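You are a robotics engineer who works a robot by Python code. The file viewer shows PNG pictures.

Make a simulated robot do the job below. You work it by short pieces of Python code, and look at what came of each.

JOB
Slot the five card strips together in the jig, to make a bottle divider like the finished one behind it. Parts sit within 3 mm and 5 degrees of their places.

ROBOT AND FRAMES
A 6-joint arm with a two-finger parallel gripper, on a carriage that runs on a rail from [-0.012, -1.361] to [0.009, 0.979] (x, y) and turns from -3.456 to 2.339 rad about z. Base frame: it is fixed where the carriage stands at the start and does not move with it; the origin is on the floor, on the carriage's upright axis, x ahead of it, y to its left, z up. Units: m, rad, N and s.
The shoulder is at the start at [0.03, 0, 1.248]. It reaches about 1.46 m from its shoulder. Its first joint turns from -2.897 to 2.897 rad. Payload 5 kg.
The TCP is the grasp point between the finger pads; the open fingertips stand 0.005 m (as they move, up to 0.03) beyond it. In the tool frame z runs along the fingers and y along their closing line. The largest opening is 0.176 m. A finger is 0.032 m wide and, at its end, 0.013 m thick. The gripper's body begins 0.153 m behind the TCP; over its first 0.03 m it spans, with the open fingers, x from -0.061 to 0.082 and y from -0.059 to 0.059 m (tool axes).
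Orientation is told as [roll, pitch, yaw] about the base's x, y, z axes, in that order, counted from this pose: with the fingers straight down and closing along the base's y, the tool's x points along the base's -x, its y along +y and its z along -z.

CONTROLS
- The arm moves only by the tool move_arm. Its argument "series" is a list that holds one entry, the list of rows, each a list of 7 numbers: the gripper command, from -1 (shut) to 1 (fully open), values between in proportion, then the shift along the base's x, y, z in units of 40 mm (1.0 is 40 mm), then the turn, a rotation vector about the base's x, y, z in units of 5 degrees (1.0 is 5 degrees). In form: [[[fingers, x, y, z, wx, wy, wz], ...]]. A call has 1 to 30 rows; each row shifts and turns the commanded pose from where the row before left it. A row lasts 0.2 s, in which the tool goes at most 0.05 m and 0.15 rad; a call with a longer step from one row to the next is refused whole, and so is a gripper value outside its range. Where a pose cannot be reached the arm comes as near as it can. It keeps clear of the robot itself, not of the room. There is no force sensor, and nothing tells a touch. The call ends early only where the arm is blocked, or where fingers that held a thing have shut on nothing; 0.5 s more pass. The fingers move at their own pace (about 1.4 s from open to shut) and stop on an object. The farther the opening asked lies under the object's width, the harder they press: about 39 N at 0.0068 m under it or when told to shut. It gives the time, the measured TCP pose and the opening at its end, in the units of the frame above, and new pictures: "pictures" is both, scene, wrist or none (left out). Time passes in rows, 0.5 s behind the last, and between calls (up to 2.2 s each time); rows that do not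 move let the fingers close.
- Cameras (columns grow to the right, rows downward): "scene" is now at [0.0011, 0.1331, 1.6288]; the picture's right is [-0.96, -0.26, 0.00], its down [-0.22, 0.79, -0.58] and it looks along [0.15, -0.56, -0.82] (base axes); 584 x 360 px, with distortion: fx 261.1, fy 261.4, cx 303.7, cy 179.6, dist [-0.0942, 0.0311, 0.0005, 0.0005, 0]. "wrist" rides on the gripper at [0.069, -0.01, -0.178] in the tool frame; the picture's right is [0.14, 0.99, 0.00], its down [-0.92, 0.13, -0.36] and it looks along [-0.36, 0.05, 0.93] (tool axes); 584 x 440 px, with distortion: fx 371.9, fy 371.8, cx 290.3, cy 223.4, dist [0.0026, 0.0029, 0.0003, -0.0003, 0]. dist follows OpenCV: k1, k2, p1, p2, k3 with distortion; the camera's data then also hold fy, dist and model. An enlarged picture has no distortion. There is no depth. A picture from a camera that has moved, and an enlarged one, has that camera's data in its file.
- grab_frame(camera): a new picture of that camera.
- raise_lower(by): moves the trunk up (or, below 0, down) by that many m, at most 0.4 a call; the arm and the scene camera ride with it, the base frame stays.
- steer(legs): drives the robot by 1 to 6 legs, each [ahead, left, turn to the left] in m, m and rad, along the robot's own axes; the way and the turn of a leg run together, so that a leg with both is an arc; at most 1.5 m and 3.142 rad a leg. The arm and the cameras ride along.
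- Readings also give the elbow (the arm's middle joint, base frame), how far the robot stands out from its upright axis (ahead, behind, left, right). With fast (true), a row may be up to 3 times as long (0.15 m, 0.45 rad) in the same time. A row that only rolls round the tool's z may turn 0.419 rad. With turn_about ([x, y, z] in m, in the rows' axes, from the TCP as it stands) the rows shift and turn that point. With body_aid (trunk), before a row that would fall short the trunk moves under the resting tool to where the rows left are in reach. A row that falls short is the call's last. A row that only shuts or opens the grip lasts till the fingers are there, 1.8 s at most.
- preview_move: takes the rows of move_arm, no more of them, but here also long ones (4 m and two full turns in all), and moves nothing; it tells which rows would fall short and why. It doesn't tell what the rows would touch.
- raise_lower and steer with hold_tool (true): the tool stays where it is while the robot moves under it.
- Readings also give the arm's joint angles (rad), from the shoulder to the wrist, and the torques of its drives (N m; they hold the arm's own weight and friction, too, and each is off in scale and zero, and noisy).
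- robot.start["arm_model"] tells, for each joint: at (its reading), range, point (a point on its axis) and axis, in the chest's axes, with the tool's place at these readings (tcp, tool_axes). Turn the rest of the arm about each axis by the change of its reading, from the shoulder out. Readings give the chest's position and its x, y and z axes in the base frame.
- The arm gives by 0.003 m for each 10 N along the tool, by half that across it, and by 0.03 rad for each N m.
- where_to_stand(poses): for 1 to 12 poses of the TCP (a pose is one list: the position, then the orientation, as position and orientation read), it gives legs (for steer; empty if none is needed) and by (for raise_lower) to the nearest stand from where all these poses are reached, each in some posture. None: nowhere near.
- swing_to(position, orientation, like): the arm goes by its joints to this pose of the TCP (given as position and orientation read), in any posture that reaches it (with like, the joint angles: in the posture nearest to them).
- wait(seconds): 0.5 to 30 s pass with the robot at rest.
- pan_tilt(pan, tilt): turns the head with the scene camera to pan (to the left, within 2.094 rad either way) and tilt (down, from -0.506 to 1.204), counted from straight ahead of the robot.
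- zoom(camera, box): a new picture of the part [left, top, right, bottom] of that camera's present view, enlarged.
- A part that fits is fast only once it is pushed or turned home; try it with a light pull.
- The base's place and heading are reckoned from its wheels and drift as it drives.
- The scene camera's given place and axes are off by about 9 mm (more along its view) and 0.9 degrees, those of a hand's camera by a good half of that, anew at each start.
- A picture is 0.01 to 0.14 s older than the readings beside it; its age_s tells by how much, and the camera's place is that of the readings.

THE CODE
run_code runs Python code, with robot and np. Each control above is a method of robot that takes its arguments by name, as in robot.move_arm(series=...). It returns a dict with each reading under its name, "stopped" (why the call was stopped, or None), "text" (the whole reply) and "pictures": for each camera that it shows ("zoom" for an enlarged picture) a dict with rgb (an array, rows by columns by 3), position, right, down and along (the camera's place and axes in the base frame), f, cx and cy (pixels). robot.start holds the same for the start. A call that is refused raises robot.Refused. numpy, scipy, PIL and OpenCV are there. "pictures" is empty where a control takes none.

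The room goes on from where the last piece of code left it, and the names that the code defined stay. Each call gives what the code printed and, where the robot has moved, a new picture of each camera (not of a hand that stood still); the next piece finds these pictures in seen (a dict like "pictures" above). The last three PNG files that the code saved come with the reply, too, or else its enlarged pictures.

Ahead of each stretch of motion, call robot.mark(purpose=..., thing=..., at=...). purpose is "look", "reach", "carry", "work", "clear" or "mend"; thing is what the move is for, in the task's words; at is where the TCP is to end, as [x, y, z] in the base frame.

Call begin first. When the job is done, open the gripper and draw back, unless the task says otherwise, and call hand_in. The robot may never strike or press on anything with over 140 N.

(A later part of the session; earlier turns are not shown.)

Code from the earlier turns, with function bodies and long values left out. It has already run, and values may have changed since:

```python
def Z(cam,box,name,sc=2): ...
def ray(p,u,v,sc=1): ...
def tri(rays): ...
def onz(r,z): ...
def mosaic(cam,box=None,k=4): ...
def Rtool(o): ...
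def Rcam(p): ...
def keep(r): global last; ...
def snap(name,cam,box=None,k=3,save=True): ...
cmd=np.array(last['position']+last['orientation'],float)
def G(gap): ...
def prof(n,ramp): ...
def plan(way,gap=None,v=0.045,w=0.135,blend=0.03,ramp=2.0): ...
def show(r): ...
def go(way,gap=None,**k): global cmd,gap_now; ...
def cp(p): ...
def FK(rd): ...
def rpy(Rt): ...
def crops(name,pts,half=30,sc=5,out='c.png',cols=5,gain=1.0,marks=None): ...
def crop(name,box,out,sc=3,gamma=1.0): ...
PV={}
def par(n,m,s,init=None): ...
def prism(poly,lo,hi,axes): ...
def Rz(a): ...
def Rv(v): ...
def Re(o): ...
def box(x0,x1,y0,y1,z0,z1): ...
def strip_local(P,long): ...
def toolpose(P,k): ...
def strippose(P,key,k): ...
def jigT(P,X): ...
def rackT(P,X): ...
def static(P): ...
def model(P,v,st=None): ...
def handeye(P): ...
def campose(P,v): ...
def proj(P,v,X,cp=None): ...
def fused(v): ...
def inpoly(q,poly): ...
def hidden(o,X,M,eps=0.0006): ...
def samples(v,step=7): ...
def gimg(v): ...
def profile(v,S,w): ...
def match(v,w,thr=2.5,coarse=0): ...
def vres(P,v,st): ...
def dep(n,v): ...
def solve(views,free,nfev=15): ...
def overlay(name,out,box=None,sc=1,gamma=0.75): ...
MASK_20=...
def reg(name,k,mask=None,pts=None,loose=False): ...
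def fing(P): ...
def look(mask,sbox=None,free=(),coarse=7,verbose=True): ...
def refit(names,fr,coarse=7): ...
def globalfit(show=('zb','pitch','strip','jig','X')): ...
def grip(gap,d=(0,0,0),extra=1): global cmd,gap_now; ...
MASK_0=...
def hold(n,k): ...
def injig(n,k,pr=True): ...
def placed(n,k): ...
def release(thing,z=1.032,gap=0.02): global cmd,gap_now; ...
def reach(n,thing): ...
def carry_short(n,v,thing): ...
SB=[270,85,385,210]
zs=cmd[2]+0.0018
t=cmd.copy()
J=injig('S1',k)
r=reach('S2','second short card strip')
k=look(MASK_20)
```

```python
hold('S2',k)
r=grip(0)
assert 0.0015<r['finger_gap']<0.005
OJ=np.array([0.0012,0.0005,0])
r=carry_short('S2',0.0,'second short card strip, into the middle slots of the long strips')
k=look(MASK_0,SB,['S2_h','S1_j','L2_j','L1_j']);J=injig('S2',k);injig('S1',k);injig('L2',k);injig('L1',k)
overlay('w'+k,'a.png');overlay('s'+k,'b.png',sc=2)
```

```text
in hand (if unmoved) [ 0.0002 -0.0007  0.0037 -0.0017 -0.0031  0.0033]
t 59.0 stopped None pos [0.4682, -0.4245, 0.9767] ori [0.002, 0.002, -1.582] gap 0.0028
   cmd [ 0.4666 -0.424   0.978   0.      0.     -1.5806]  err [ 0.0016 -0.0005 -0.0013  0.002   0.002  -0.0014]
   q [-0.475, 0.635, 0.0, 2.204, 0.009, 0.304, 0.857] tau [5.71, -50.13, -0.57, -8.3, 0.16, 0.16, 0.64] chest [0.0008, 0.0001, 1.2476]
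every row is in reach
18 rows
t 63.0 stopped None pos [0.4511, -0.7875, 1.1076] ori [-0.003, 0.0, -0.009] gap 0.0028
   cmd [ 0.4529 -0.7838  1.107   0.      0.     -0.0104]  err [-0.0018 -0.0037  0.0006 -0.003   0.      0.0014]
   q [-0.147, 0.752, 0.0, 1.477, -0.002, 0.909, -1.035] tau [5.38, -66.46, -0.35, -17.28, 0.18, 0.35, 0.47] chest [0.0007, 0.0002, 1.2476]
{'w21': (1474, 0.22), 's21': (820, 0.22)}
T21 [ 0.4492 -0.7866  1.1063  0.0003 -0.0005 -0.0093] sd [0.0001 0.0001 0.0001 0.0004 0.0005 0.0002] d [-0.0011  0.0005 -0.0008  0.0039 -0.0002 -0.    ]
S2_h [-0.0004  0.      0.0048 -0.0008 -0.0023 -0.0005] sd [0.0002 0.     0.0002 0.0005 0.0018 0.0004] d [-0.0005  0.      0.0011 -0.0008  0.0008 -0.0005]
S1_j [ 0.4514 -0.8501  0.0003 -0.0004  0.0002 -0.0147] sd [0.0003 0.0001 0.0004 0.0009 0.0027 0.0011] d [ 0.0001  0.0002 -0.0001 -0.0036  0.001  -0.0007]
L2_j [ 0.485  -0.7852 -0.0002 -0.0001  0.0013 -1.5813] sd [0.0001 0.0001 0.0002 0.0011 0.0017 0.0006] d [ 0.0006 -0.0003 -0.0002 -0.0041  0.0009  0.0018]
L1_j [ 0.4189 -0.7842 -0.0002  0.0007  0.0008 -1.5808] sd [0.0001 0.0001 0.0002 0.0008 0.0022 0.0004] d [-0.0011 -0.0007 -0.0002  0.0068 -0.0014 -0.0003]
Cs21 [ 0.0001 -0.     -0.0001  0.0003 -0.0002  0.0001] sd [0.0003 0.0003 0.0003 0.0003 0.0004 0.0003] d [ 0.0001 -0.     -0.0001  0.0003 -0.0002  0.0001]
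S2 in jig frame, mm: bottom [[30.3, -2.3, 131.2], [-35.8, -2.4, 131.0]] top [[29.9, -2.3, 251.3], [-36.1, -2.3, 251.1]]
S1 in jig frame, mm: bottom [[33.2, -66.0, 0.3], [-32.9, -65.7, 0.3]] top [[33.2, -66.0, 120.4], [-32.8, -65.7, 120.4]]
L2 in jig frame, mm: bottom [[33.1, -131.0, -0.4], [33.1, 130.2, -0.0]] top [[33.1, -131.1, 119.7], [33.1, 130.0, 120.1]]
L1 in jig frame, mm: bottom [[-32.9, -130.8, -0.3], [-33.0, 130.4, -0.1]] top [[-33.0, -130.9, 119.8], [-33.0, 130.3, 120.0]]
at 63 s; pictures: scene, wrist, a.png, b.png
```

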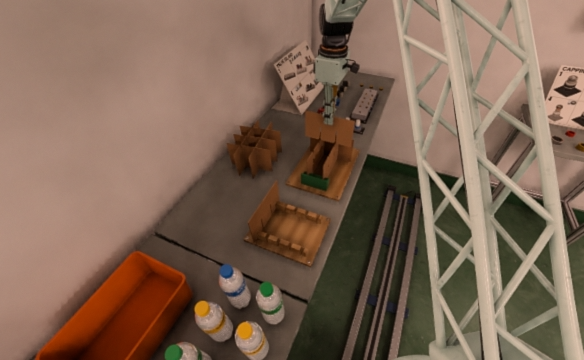

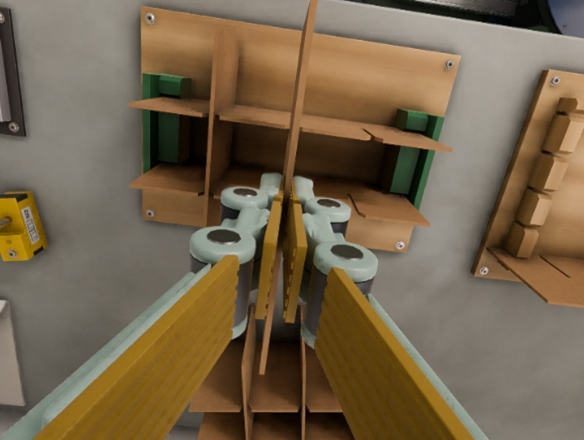

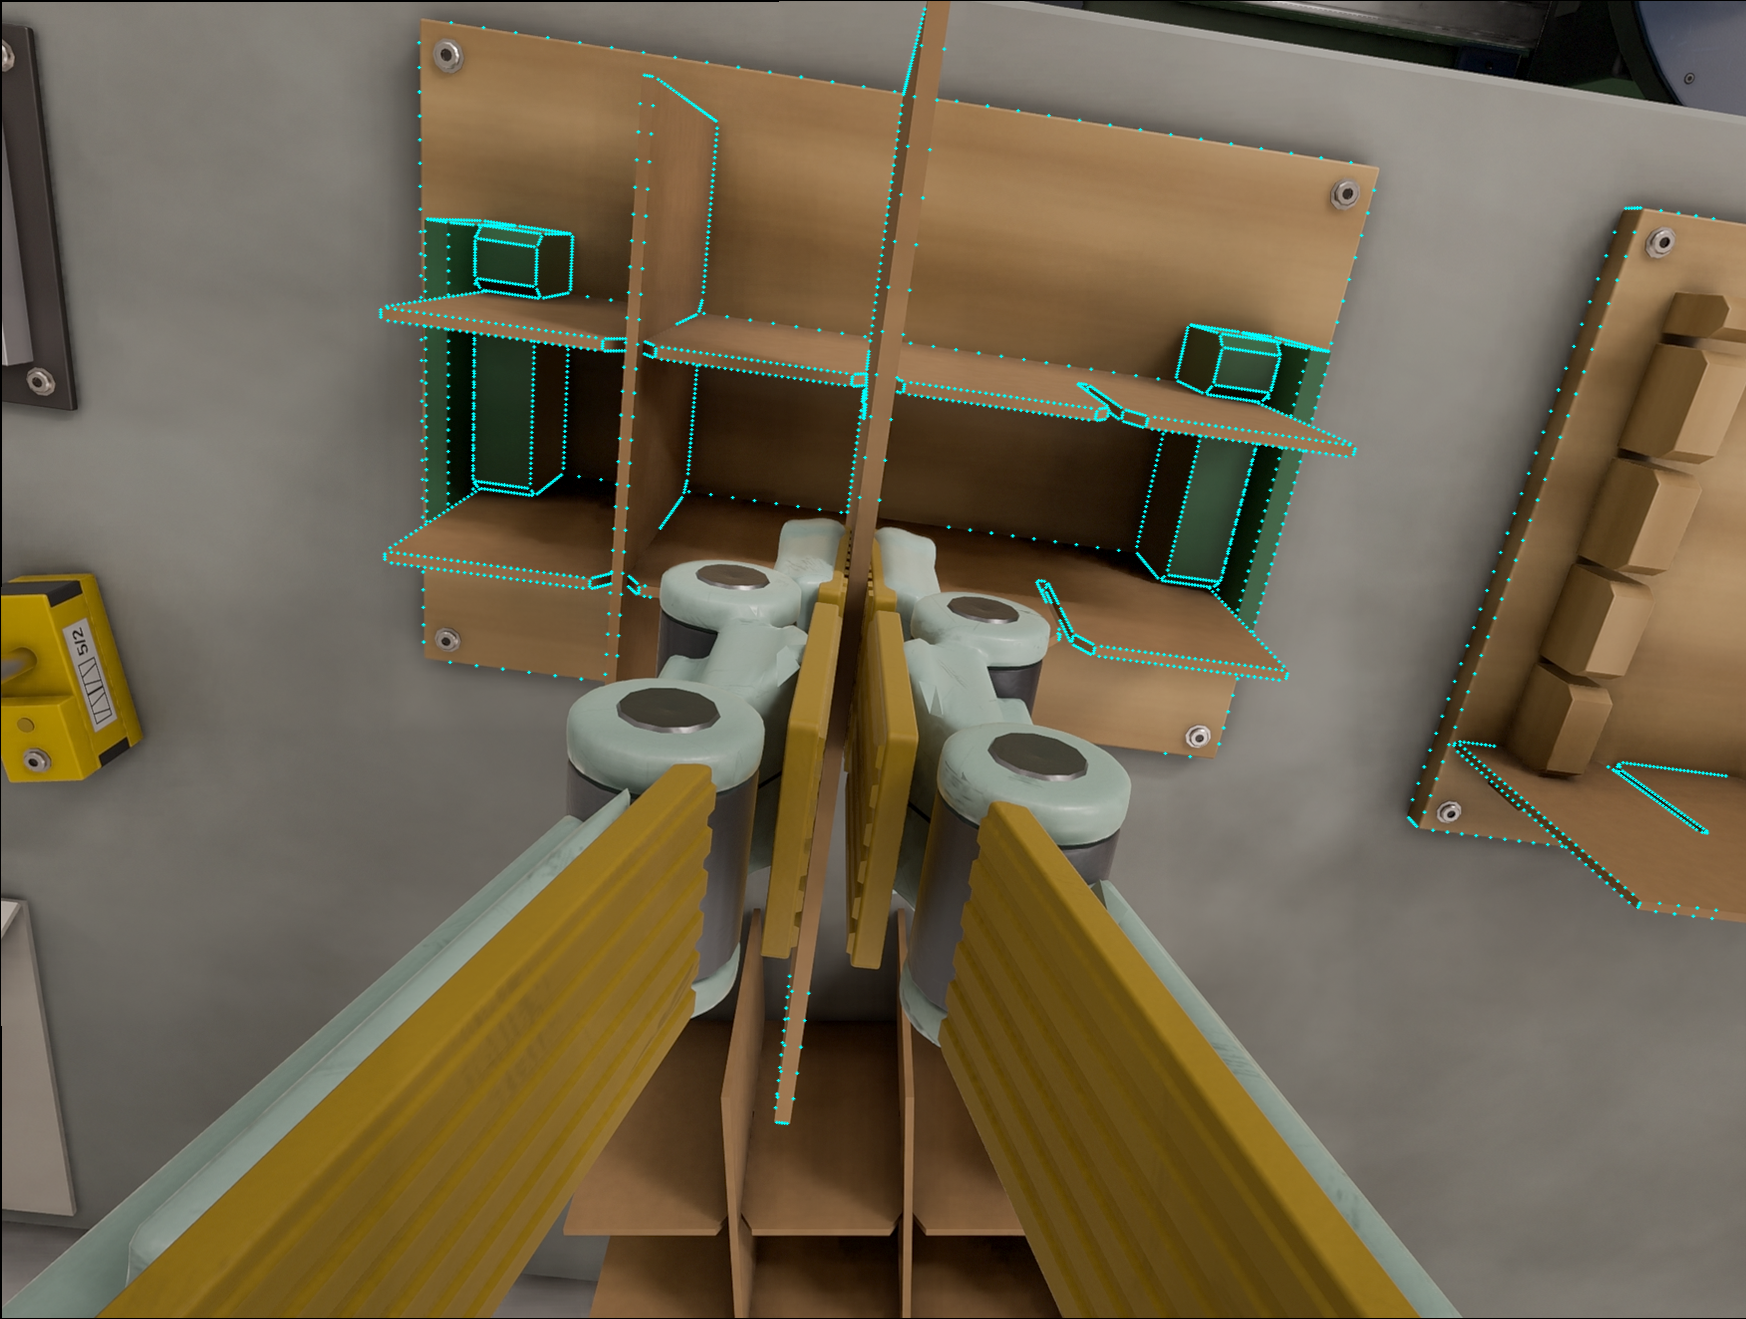

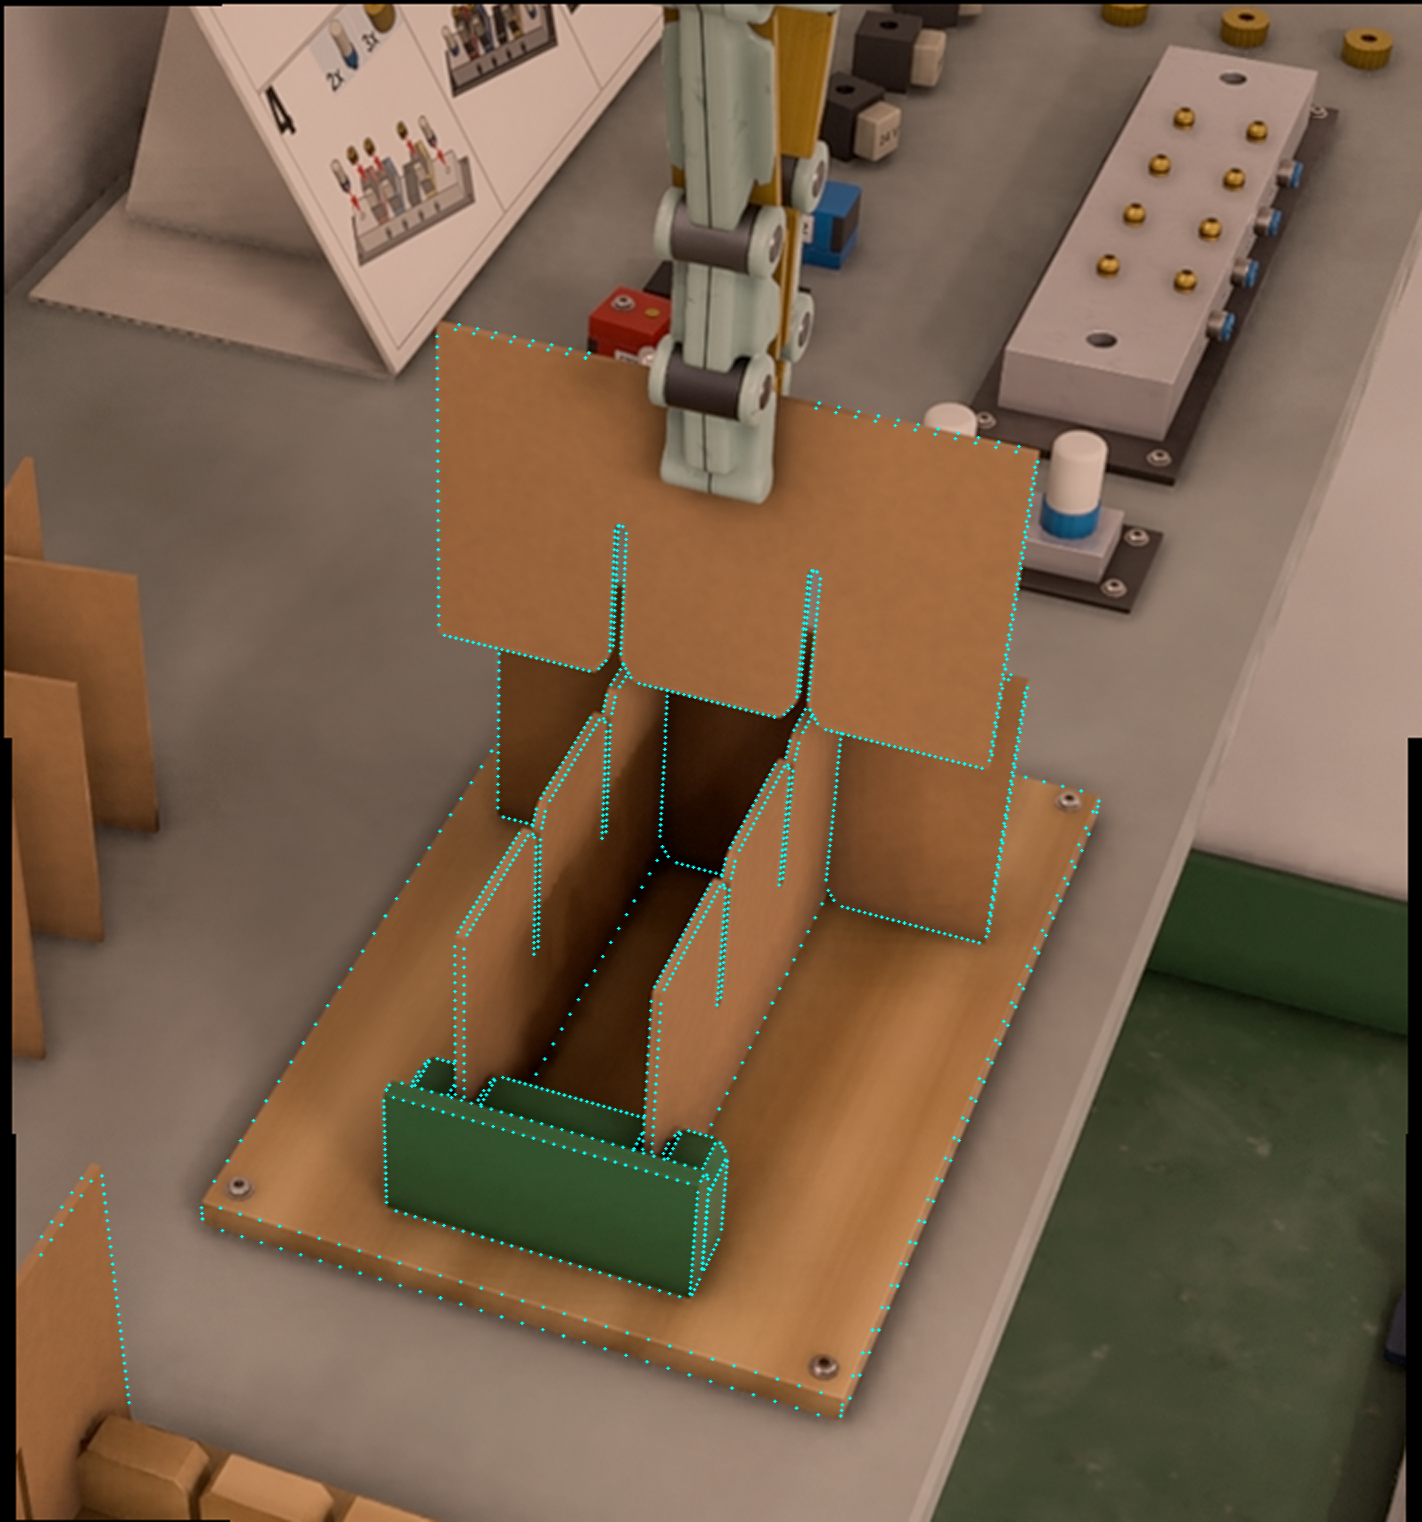

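```python
t=cmd.copy();t[0]=0.4540;t[1]=-0.7836;t[2]-=J[:2,2].mean()-0.115
r=go([t],v=0.007,ramp=1.5)
k=look(MASK_0,SB,['S2_h']);J=injig('S2',k)
```

```text
4 rows
t 64.1 stopped None pos [0.4532, -0.7841, 1.0896] ori [-0.001, 0.0, -0.009] gap 0.0028
   cmd [ 0.454  -0.7836  1.0909  0.      0.     -0.0104]  err [-0.0008 -0.0005 -0.0013 -0.001   0.      0.0014]
   q [-0.152, 0.766, 0.0, 1.487, -0.002, 0.887, -1.031] tau [7.06, -68.52, -1.17, -16.93, 0.05, 0.29, 0.56] chest [0.0008, 0.0001, 1.2476]
{'w22': (1526, 0.23), 's22': (800, 0.24)}
T22 [ 0.4522 -0.7848  1.0899  0.0005 -0.0006 -0.0111] sd [0.     0.0001 0.0001 0.0003 0.0003 0.0001] d [-0.0013 -0.0006 -0.0001  0.0022 -0.0004 -0.002 ]
S2_h [-0.0003 -0.      0.005   0.0009 -0.0018 -0.0003] sd [0.0002 0.     0.0002 0.0005 0.0018 0.0004] d [-0.0005 -0.      0.0012  0.0009  0.0013 -0.0003]
Cs22 [ 0.0001 -0.0001 -0.0001  0.0002 -0.0002 -0.    ] sd [0.0003 0.0003 0.0003 0.0003 0.0004 0.0003] d [ 0.0001 -0.0001 -0.0001  0.0002 -0.0002 -0.    ]
S2 in jig frame, mm: bottom [[33.3, -0.5, 115.0], [-32.7, -0.4, 114.8]] top [[33.1, -0.6, 235.1], [-33.0, -0.6, 234.9]]
at 64 s; pictures: scene, wrist, 543_zoom.png, 544_zoom.png, 545_zoom.png
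```

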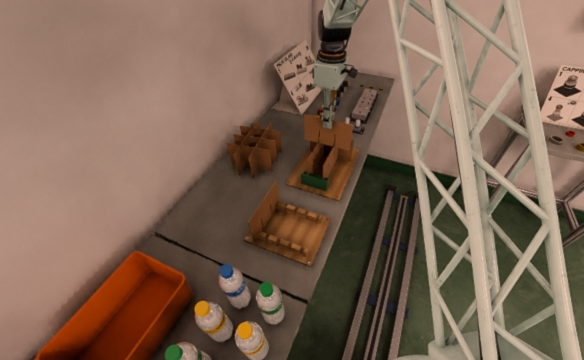

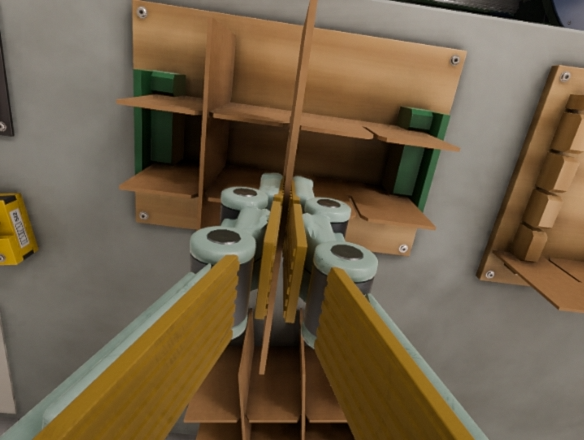

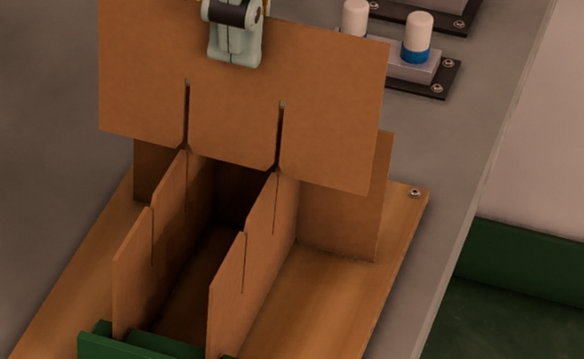

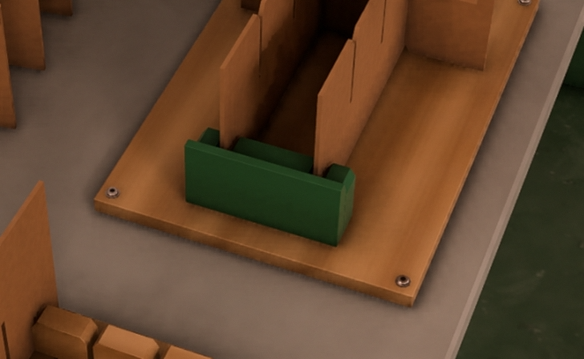

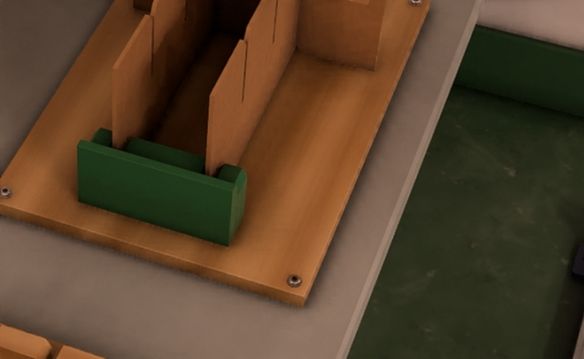

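```python
t=cmd.copy();t[0]-=0.0004;t[1]-=0.0002;t[2]-=J[:2,2].mean()-0.044
r=go([t],v=0.013,ramp=2.5)
k=look(MASK_0,SB,['S2_h']);J=injig('S2',k)
assert r['stopped'] is None and J[:2,2].max()<0.047 and abs(J[0,2]-J[1,2])<0.002
t=cmd.copy();t[2]-=J[:2,2].mean()+0.004
r=go([t],v=0.011,ramp=2.5)
k=look(MASK_0,SB,['S2_h']);J=injig('S2',k)
overlay('s'+k,'b.png',sc=2)
```

```text
8 rows
t 66.0 stopped None pos [0.4538, -0.7849, 1.0199] ori [-0.001, 0.0, -0.009] gap 0.0028
   cmd [ 0.4536 -0.7838  1.02    0.      0.     -0.0104]  err [ 0.0002 -0.0011 -0.0001 -0.001   0.      0.0014]
   q [-0.152, 0.833, 0.0, 1.522, -0.002, 0.785, -1.031] tau [5.74, -69.8, -0.81, -15.54, 0.08, 0.37, 0.57] chest [0.0008, 0.0001, 1.2476]
{'w23': (1556, 0.28), 's23': (729, 0.22)}
T23 [ 0.4522 -0.7846  1.0191  0.0006 -0.0009 -0.0109] sd [0.     0.     0.     0.0002 0.0002 0.0001] d [-0.0015  0.      0.0001  0.0024 -0.0004 -0.0022]
S2_h [-0.0004 -0.      0.0051  0.0007 -0.0017 -0.0003] sd [0.0002 0.     0.0002 0.0005 0.002  0.0004] d [-0.0005 -0.      0.0014  0.0007  0.0014 -0.0003]
Cs23 [ 0.0001 -0.     -0.0001  0.0001 -0.0002 -0.0001] sd [0.0003 0.0003 0.0003 0.0003 0.0004 0.0003] d [ 0.0001 -0.     -0.0001  0.0001 -0.0002 -0.0001]
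S2 in jig frame, mm: bottom [[33.2, -0.2, 44.2], [-32.8, -0.2, 44.1]] top [[32.9, -0.4, 164.3], [-33.1, -0.3, 164.2]]
7 rows
t 67.6 stopped None pos [0.4545, -0.784, 0.9759] ori [-0.001, 0.0, -0.009] gap 0.0028
   cmd [ 0.4536 -0.7838  0.9719  0.      0.     -0.0104]  err [ 0.0009 -0.0002  0.004  -0.001   0.      0.0014]
   q [-0.152, 0.88, 0.0, 1.529, -0.002, 0.731, -1.03] tau [6.92, -55.85, -0.52, -10.02, -0.38, 0.09, 0.49] chest [-0.001, 0.0014, 1.249]
{'w24': (1578, 0.47), 's24': (719, 0.35)}
T24 [ 0.4525 -0.7849  0.9752  0.0012 -0.005  -0.0107] sd [0.     0.     0.     0.0002 0.0002 0.0001] d [-0.001  -0.0007 -0.0006  0.0032 -0.0051 -0.0014]
S2_h [-0.0002 -0.0002  0.005   0.0055  0.0028 -0.    ] sd [0.0002 0.     0.0002 0.0005 0.0022 0.0004] d [-0.0004 -0.0002  0.0012  0.0055  0.0059 -0.    ]
Cs24 [-0.0001  0.0001  0.0001  0.0001 -0.0005 -0.0005] sd [0.0003 0.0003 0.0003 0.0003 0.0004 0.0003] d [-0.0001  0.0001  0.0001  0.0001 -0.0005 -0.0005]
S2 in jig frame, mm: bottom [[33.6, -0.0, 0.3], [-32.4, -0.0, 0.1]] top [[33.4, -0.8, 120.4], [-32.7, -0.8, 120.2]]
at 68 s; pictures: scene, wrist, b.png
```

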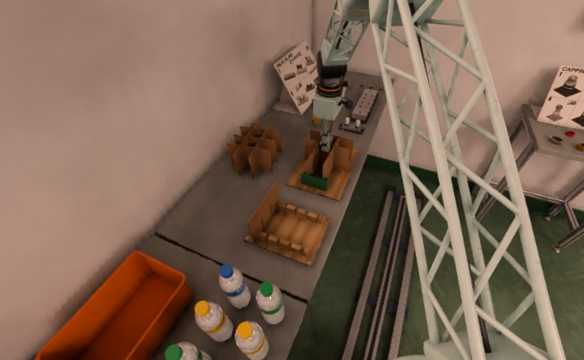

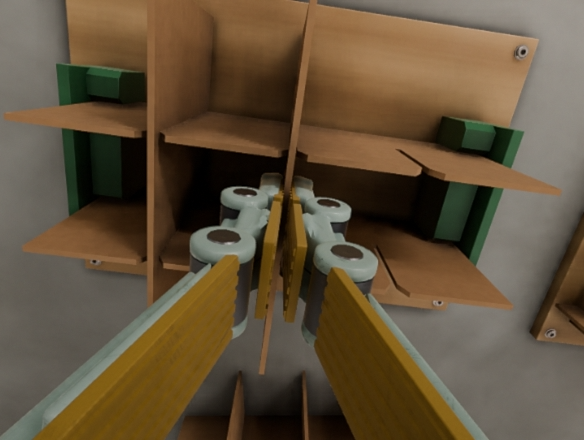

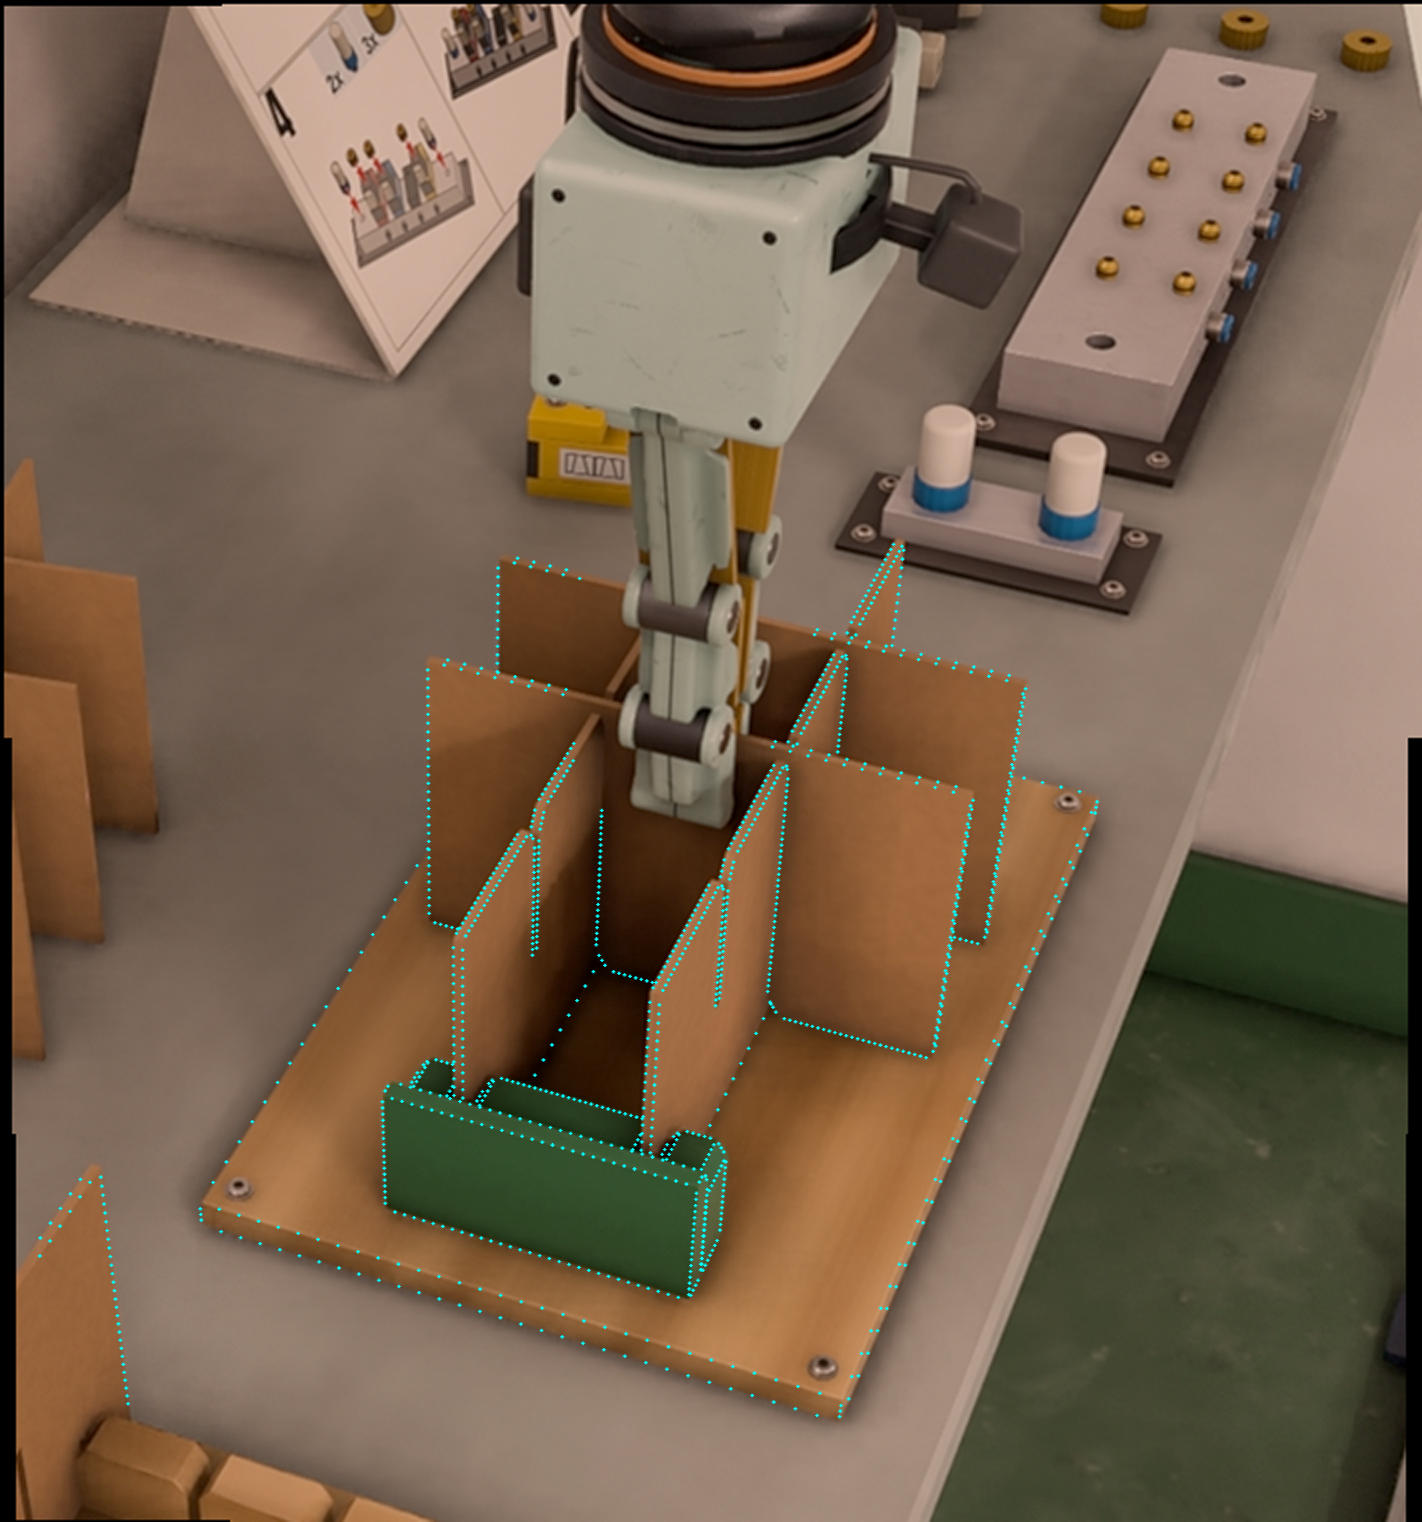

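```python
placed('S2',k)
r=release('second short card strip in the jig')
assert r['stopped'] is None and r['finger_gap']>0.015
OFF=np.array([0.001,0.0003,0])
r=reach('S3','third short card strip')
k=look(MASK_20)
overlay('w'+k,'a.png');print(PV['S3_r'])
```

```text
t 69.4 stopped None pos [0.4532, -0.7836, 1.031] ori [-0.003, 0.0, -0.009] gap 0.0199
   cmd [ 0.4536 -0.7838  1.032   0.      0.     -0.0104]  err [-0.0004  0.0002 -0.001  -0.003   0.      0.0014]
   q [-0.152, 0.82, 0.0, 1.518, -0.002, 0.799, -1.03] tau [6.35, -67.54, -1.26, -15.75, -0.06, 0.21, 0.59] chest [-0.0003, 0.0008, 1.2481]
17 rows
t 73.3 stopped None pos [0.5497, -0.4254, 0.9766] ori [-0.003, 0.001, -1.577] gap 0.0199
   cmd [ 0.5505 -0.425   0.978   0.      0.     -1.5804]  err [-0.0008 -0.0004 -0.0014 -0.003   0.001   0.0034]
   q [-0.557, 0.682, 0.0, 2.058, -0.003, 0.405, 0.946] tau [6.42, -56.25, -0.56, -8.8, 0.18, 0.32, 0.63] chest [-0.0002, 0.0007, 1.2481]
{'w25': (470, 0.41)}
T25 [ 0.5485 -0.4249  0.9763 -0.0028  0.0017 -1.5791] sd [0.     0.0001 0.0001 0.0003 0.0006 0.0002] d [-0.0003  0.0003  0.0002  0.0004  0.0007 -0.0016]
[ 0.5495 -0.4253  0.0001  0.0017  0.     -1.5804]
at 73 s; pictures: scene, wrist, a.png
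```

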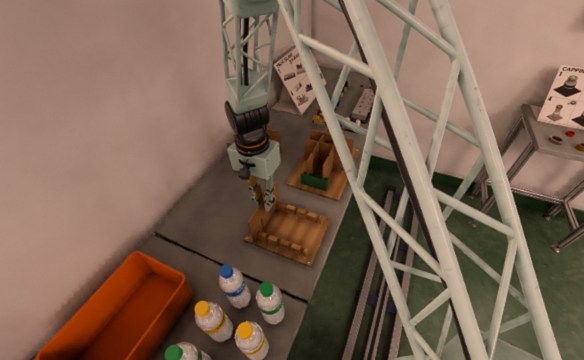

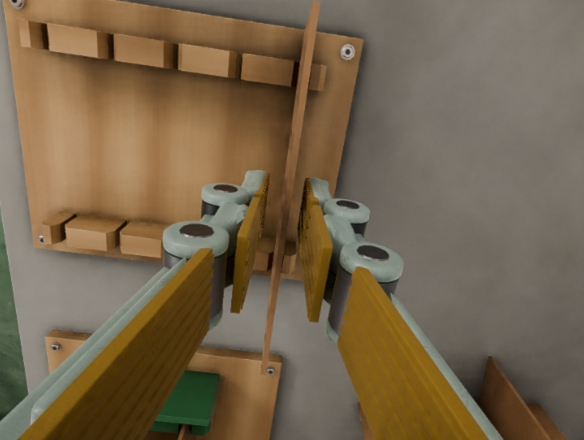

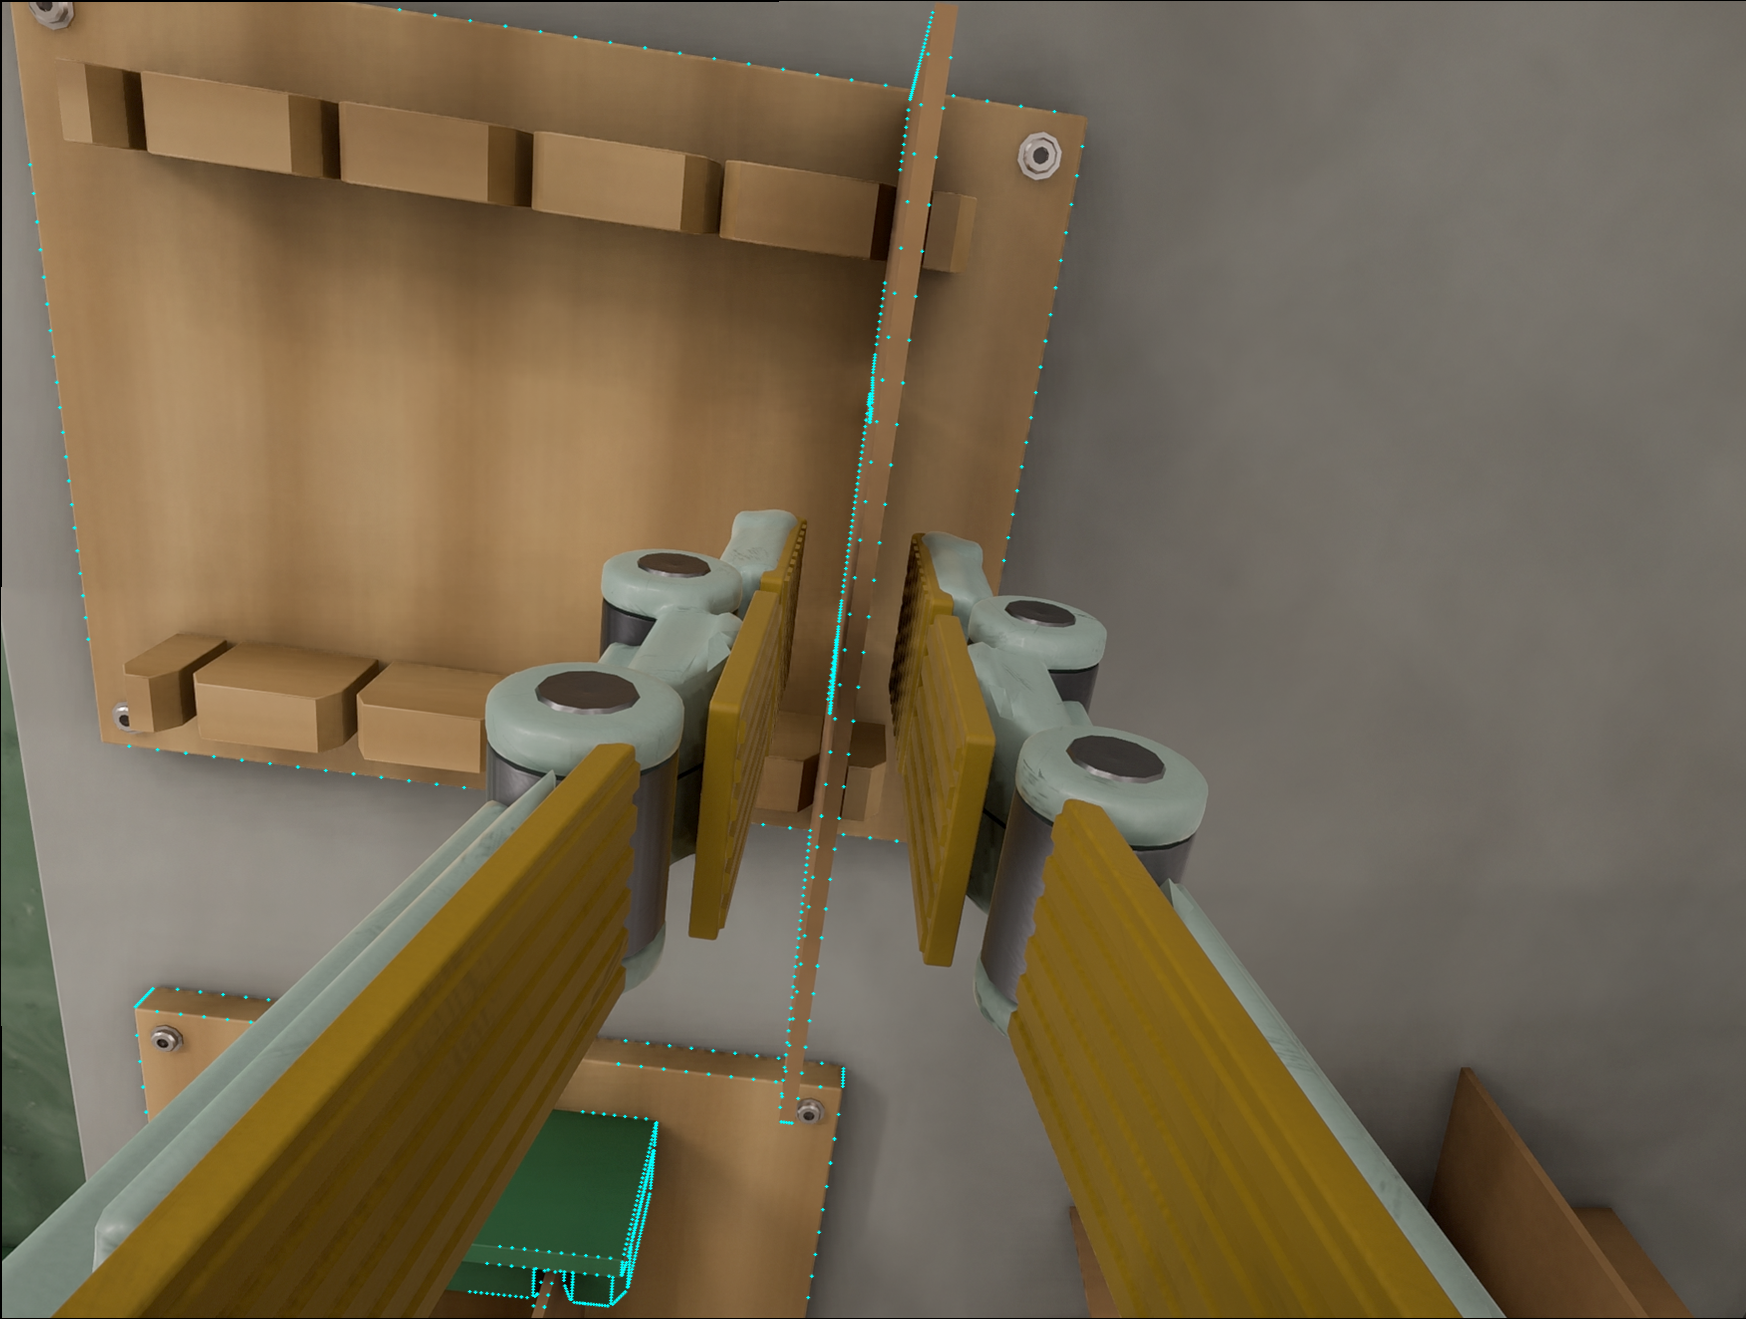

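```python
hold('S3',k)
r=grip(0)
assert 0.0015<r['finger_gap']<0.005
OJ=np.array([0.002,0.0006,0])
r=carry_short('S3',0.066,'third short card strip, into the near slots of the long strips')
k=look(MASK_0,SB,['S3_h','S2_j','S1_j','L2_j','L1_j']);J=injig('S3',k)
for n in ('S2','S1','L2','L1'): injig(n,k)
overlay('w'+k,'a.png');overlay('s'+k,'b.png',sc=2)
```

```text
in hand (if unmoved) [ 0.0004  0.001   0.0038  0.0046 -0.0017 -0.0013]
t 74.0 stopped None pos [0.5498, -0.4254, 0.9767] ori [-0.002, 0.001, -1.577] gap 0.0026
   cmd [ 0.5505 -0.425   0.978   0.      0.     -1.5804]  err [-0.0007 -0.0004 -0.0013 -0.002   0.001   0.0034]
   q [-0.557, 0.682, 0.0, 2.058, -0.003, 0.403, 0.946] tau [5.87, -55.74, -0.91, -8.97, 0.05, 0.28, 0.59] chest [-0.0003, 0.0007, 1.2481]
every row is in reach
18 rows
t 78.1 stopped None pos [0.4536, -0.719, 1.1064] ori [-0.006, 0.002, -0.011] gap 0.0026
   cmd [ 0.4542 -0.7177  1.107   0.      0.     -0.0104]  err [-0.0006 -0.0013 -0.0006 -0.006   0.002  -0.0006]
   q [-0.194, 0.679, 0.0, 1.639, -0.007, 0.819, -0.984] tau [5.98, -60.34, -0.65, -16.4, 0.02, 0.3, 0.59] chest [-0.0004, 0.0008, 1.2481]
{'w26': (1534, 0.18), 's26': (758, 0.25)}
T26 [ 0.4527 -0.7184  1.1054 -0.0018  0.001  -0.0107] sd [0.0001 0.0001 0.0001 0.0004 0.0006 0.0002] d [-0.0006  0.0002 -0.001   0.0049 -0.0006 -0.0004]
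S3_h [ 0.0002 -0.0001  0.0048  0.0042 -0.0004 -0.0004] sd [0.0002 0.     0.0002 0.0005 0.0018 0.0004] d [-0.0001 -0.0001  0.0009  0.0042  0.0013 -0.0004]
S2_j [ 0.4524 -0.7844  0.0004  0.0007 -0.0039 -0.0098] sd [0.0003 0.0001 0.0004 0.0009 0.0027 0.001 ] d [ 0.0002  0.0007  0.0002 -0.006  -0.0018  0.001 ]
S1_j [ 0.4514 -0.8508 -0.0003  0.0047  0.0002 -0.0142] sd [0.0001 0.0001 0.0003 0.0009 0.0015 0.0008] d [ 0.0001 -0.0005 -0.0007  0.0015  0.001  -0.0002]
L2_j [ 0.4854 -0.7853 -0.0002  0.0004  0.0022 -1.5805] sd [0.0001 0.0001 0.0003 0.0012 0.0017 0.0006] d [ 0.001  -0.0004 -0.0002 -0.0036  0.0018  0.0027]
L1_j [ 0.4194 -0.7846 -0.0002  0.0007  0.0029 -1.5807] sd [0.0001 0.0001 0.0003 0.0009 0.002  0.0003] d [-0.0006 -0.001  -0.0002  0.0068  0.0006 -0.0002]
Cs26 [ 0.0001 -0.     -0.      0.0002 -0.0004 -0.0001] sd [0.0003 0.0003 0.0003 0.0003 0.0004 0.0004] d [ 0.0001 -0.     -0.      0.0002 -0.0004 -0.0001]
S3 in jig frame, mm: bottom [[33.3, 66.0, 130.1], [-32.7, 66.1, 130.1]] top [[33.4, 65.7, 250.2], [-32.7, 65.8, 250.2]]
S2 in jig frame, mm: bottom [[34.0, -0.0, 0.5], [-32.1, -0.1, 0.2]] top [[33.5, -0.1, 120.6], [-32.5, -0.2, 120.4]]
S1 in jig frame, mm: bottom [[33.2, -66.1, -0.4], [-32.9, -65.8, -0.3]] top [[33.2, -66.6, 119.8], [-32.8, -66.4, 119.8]]
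L2 in jig frame, mm: bottom [[33.7, -131.0, -0.5], [33.5, 130.2, 0.1]] top [[33.6, -131.2, 119.6], [33.4, 129.9, 120.2]]
L1 in jig frame, mm: bottom [[-32.3, -130.8, -0.5], [-32.5, 130.3, 0.2]] top [[-32.4, -131.2, 119.6], [-32.5, 130.0, 120.3]]
at 78 s; pictures: scene, wrist, a.png, b.png
```

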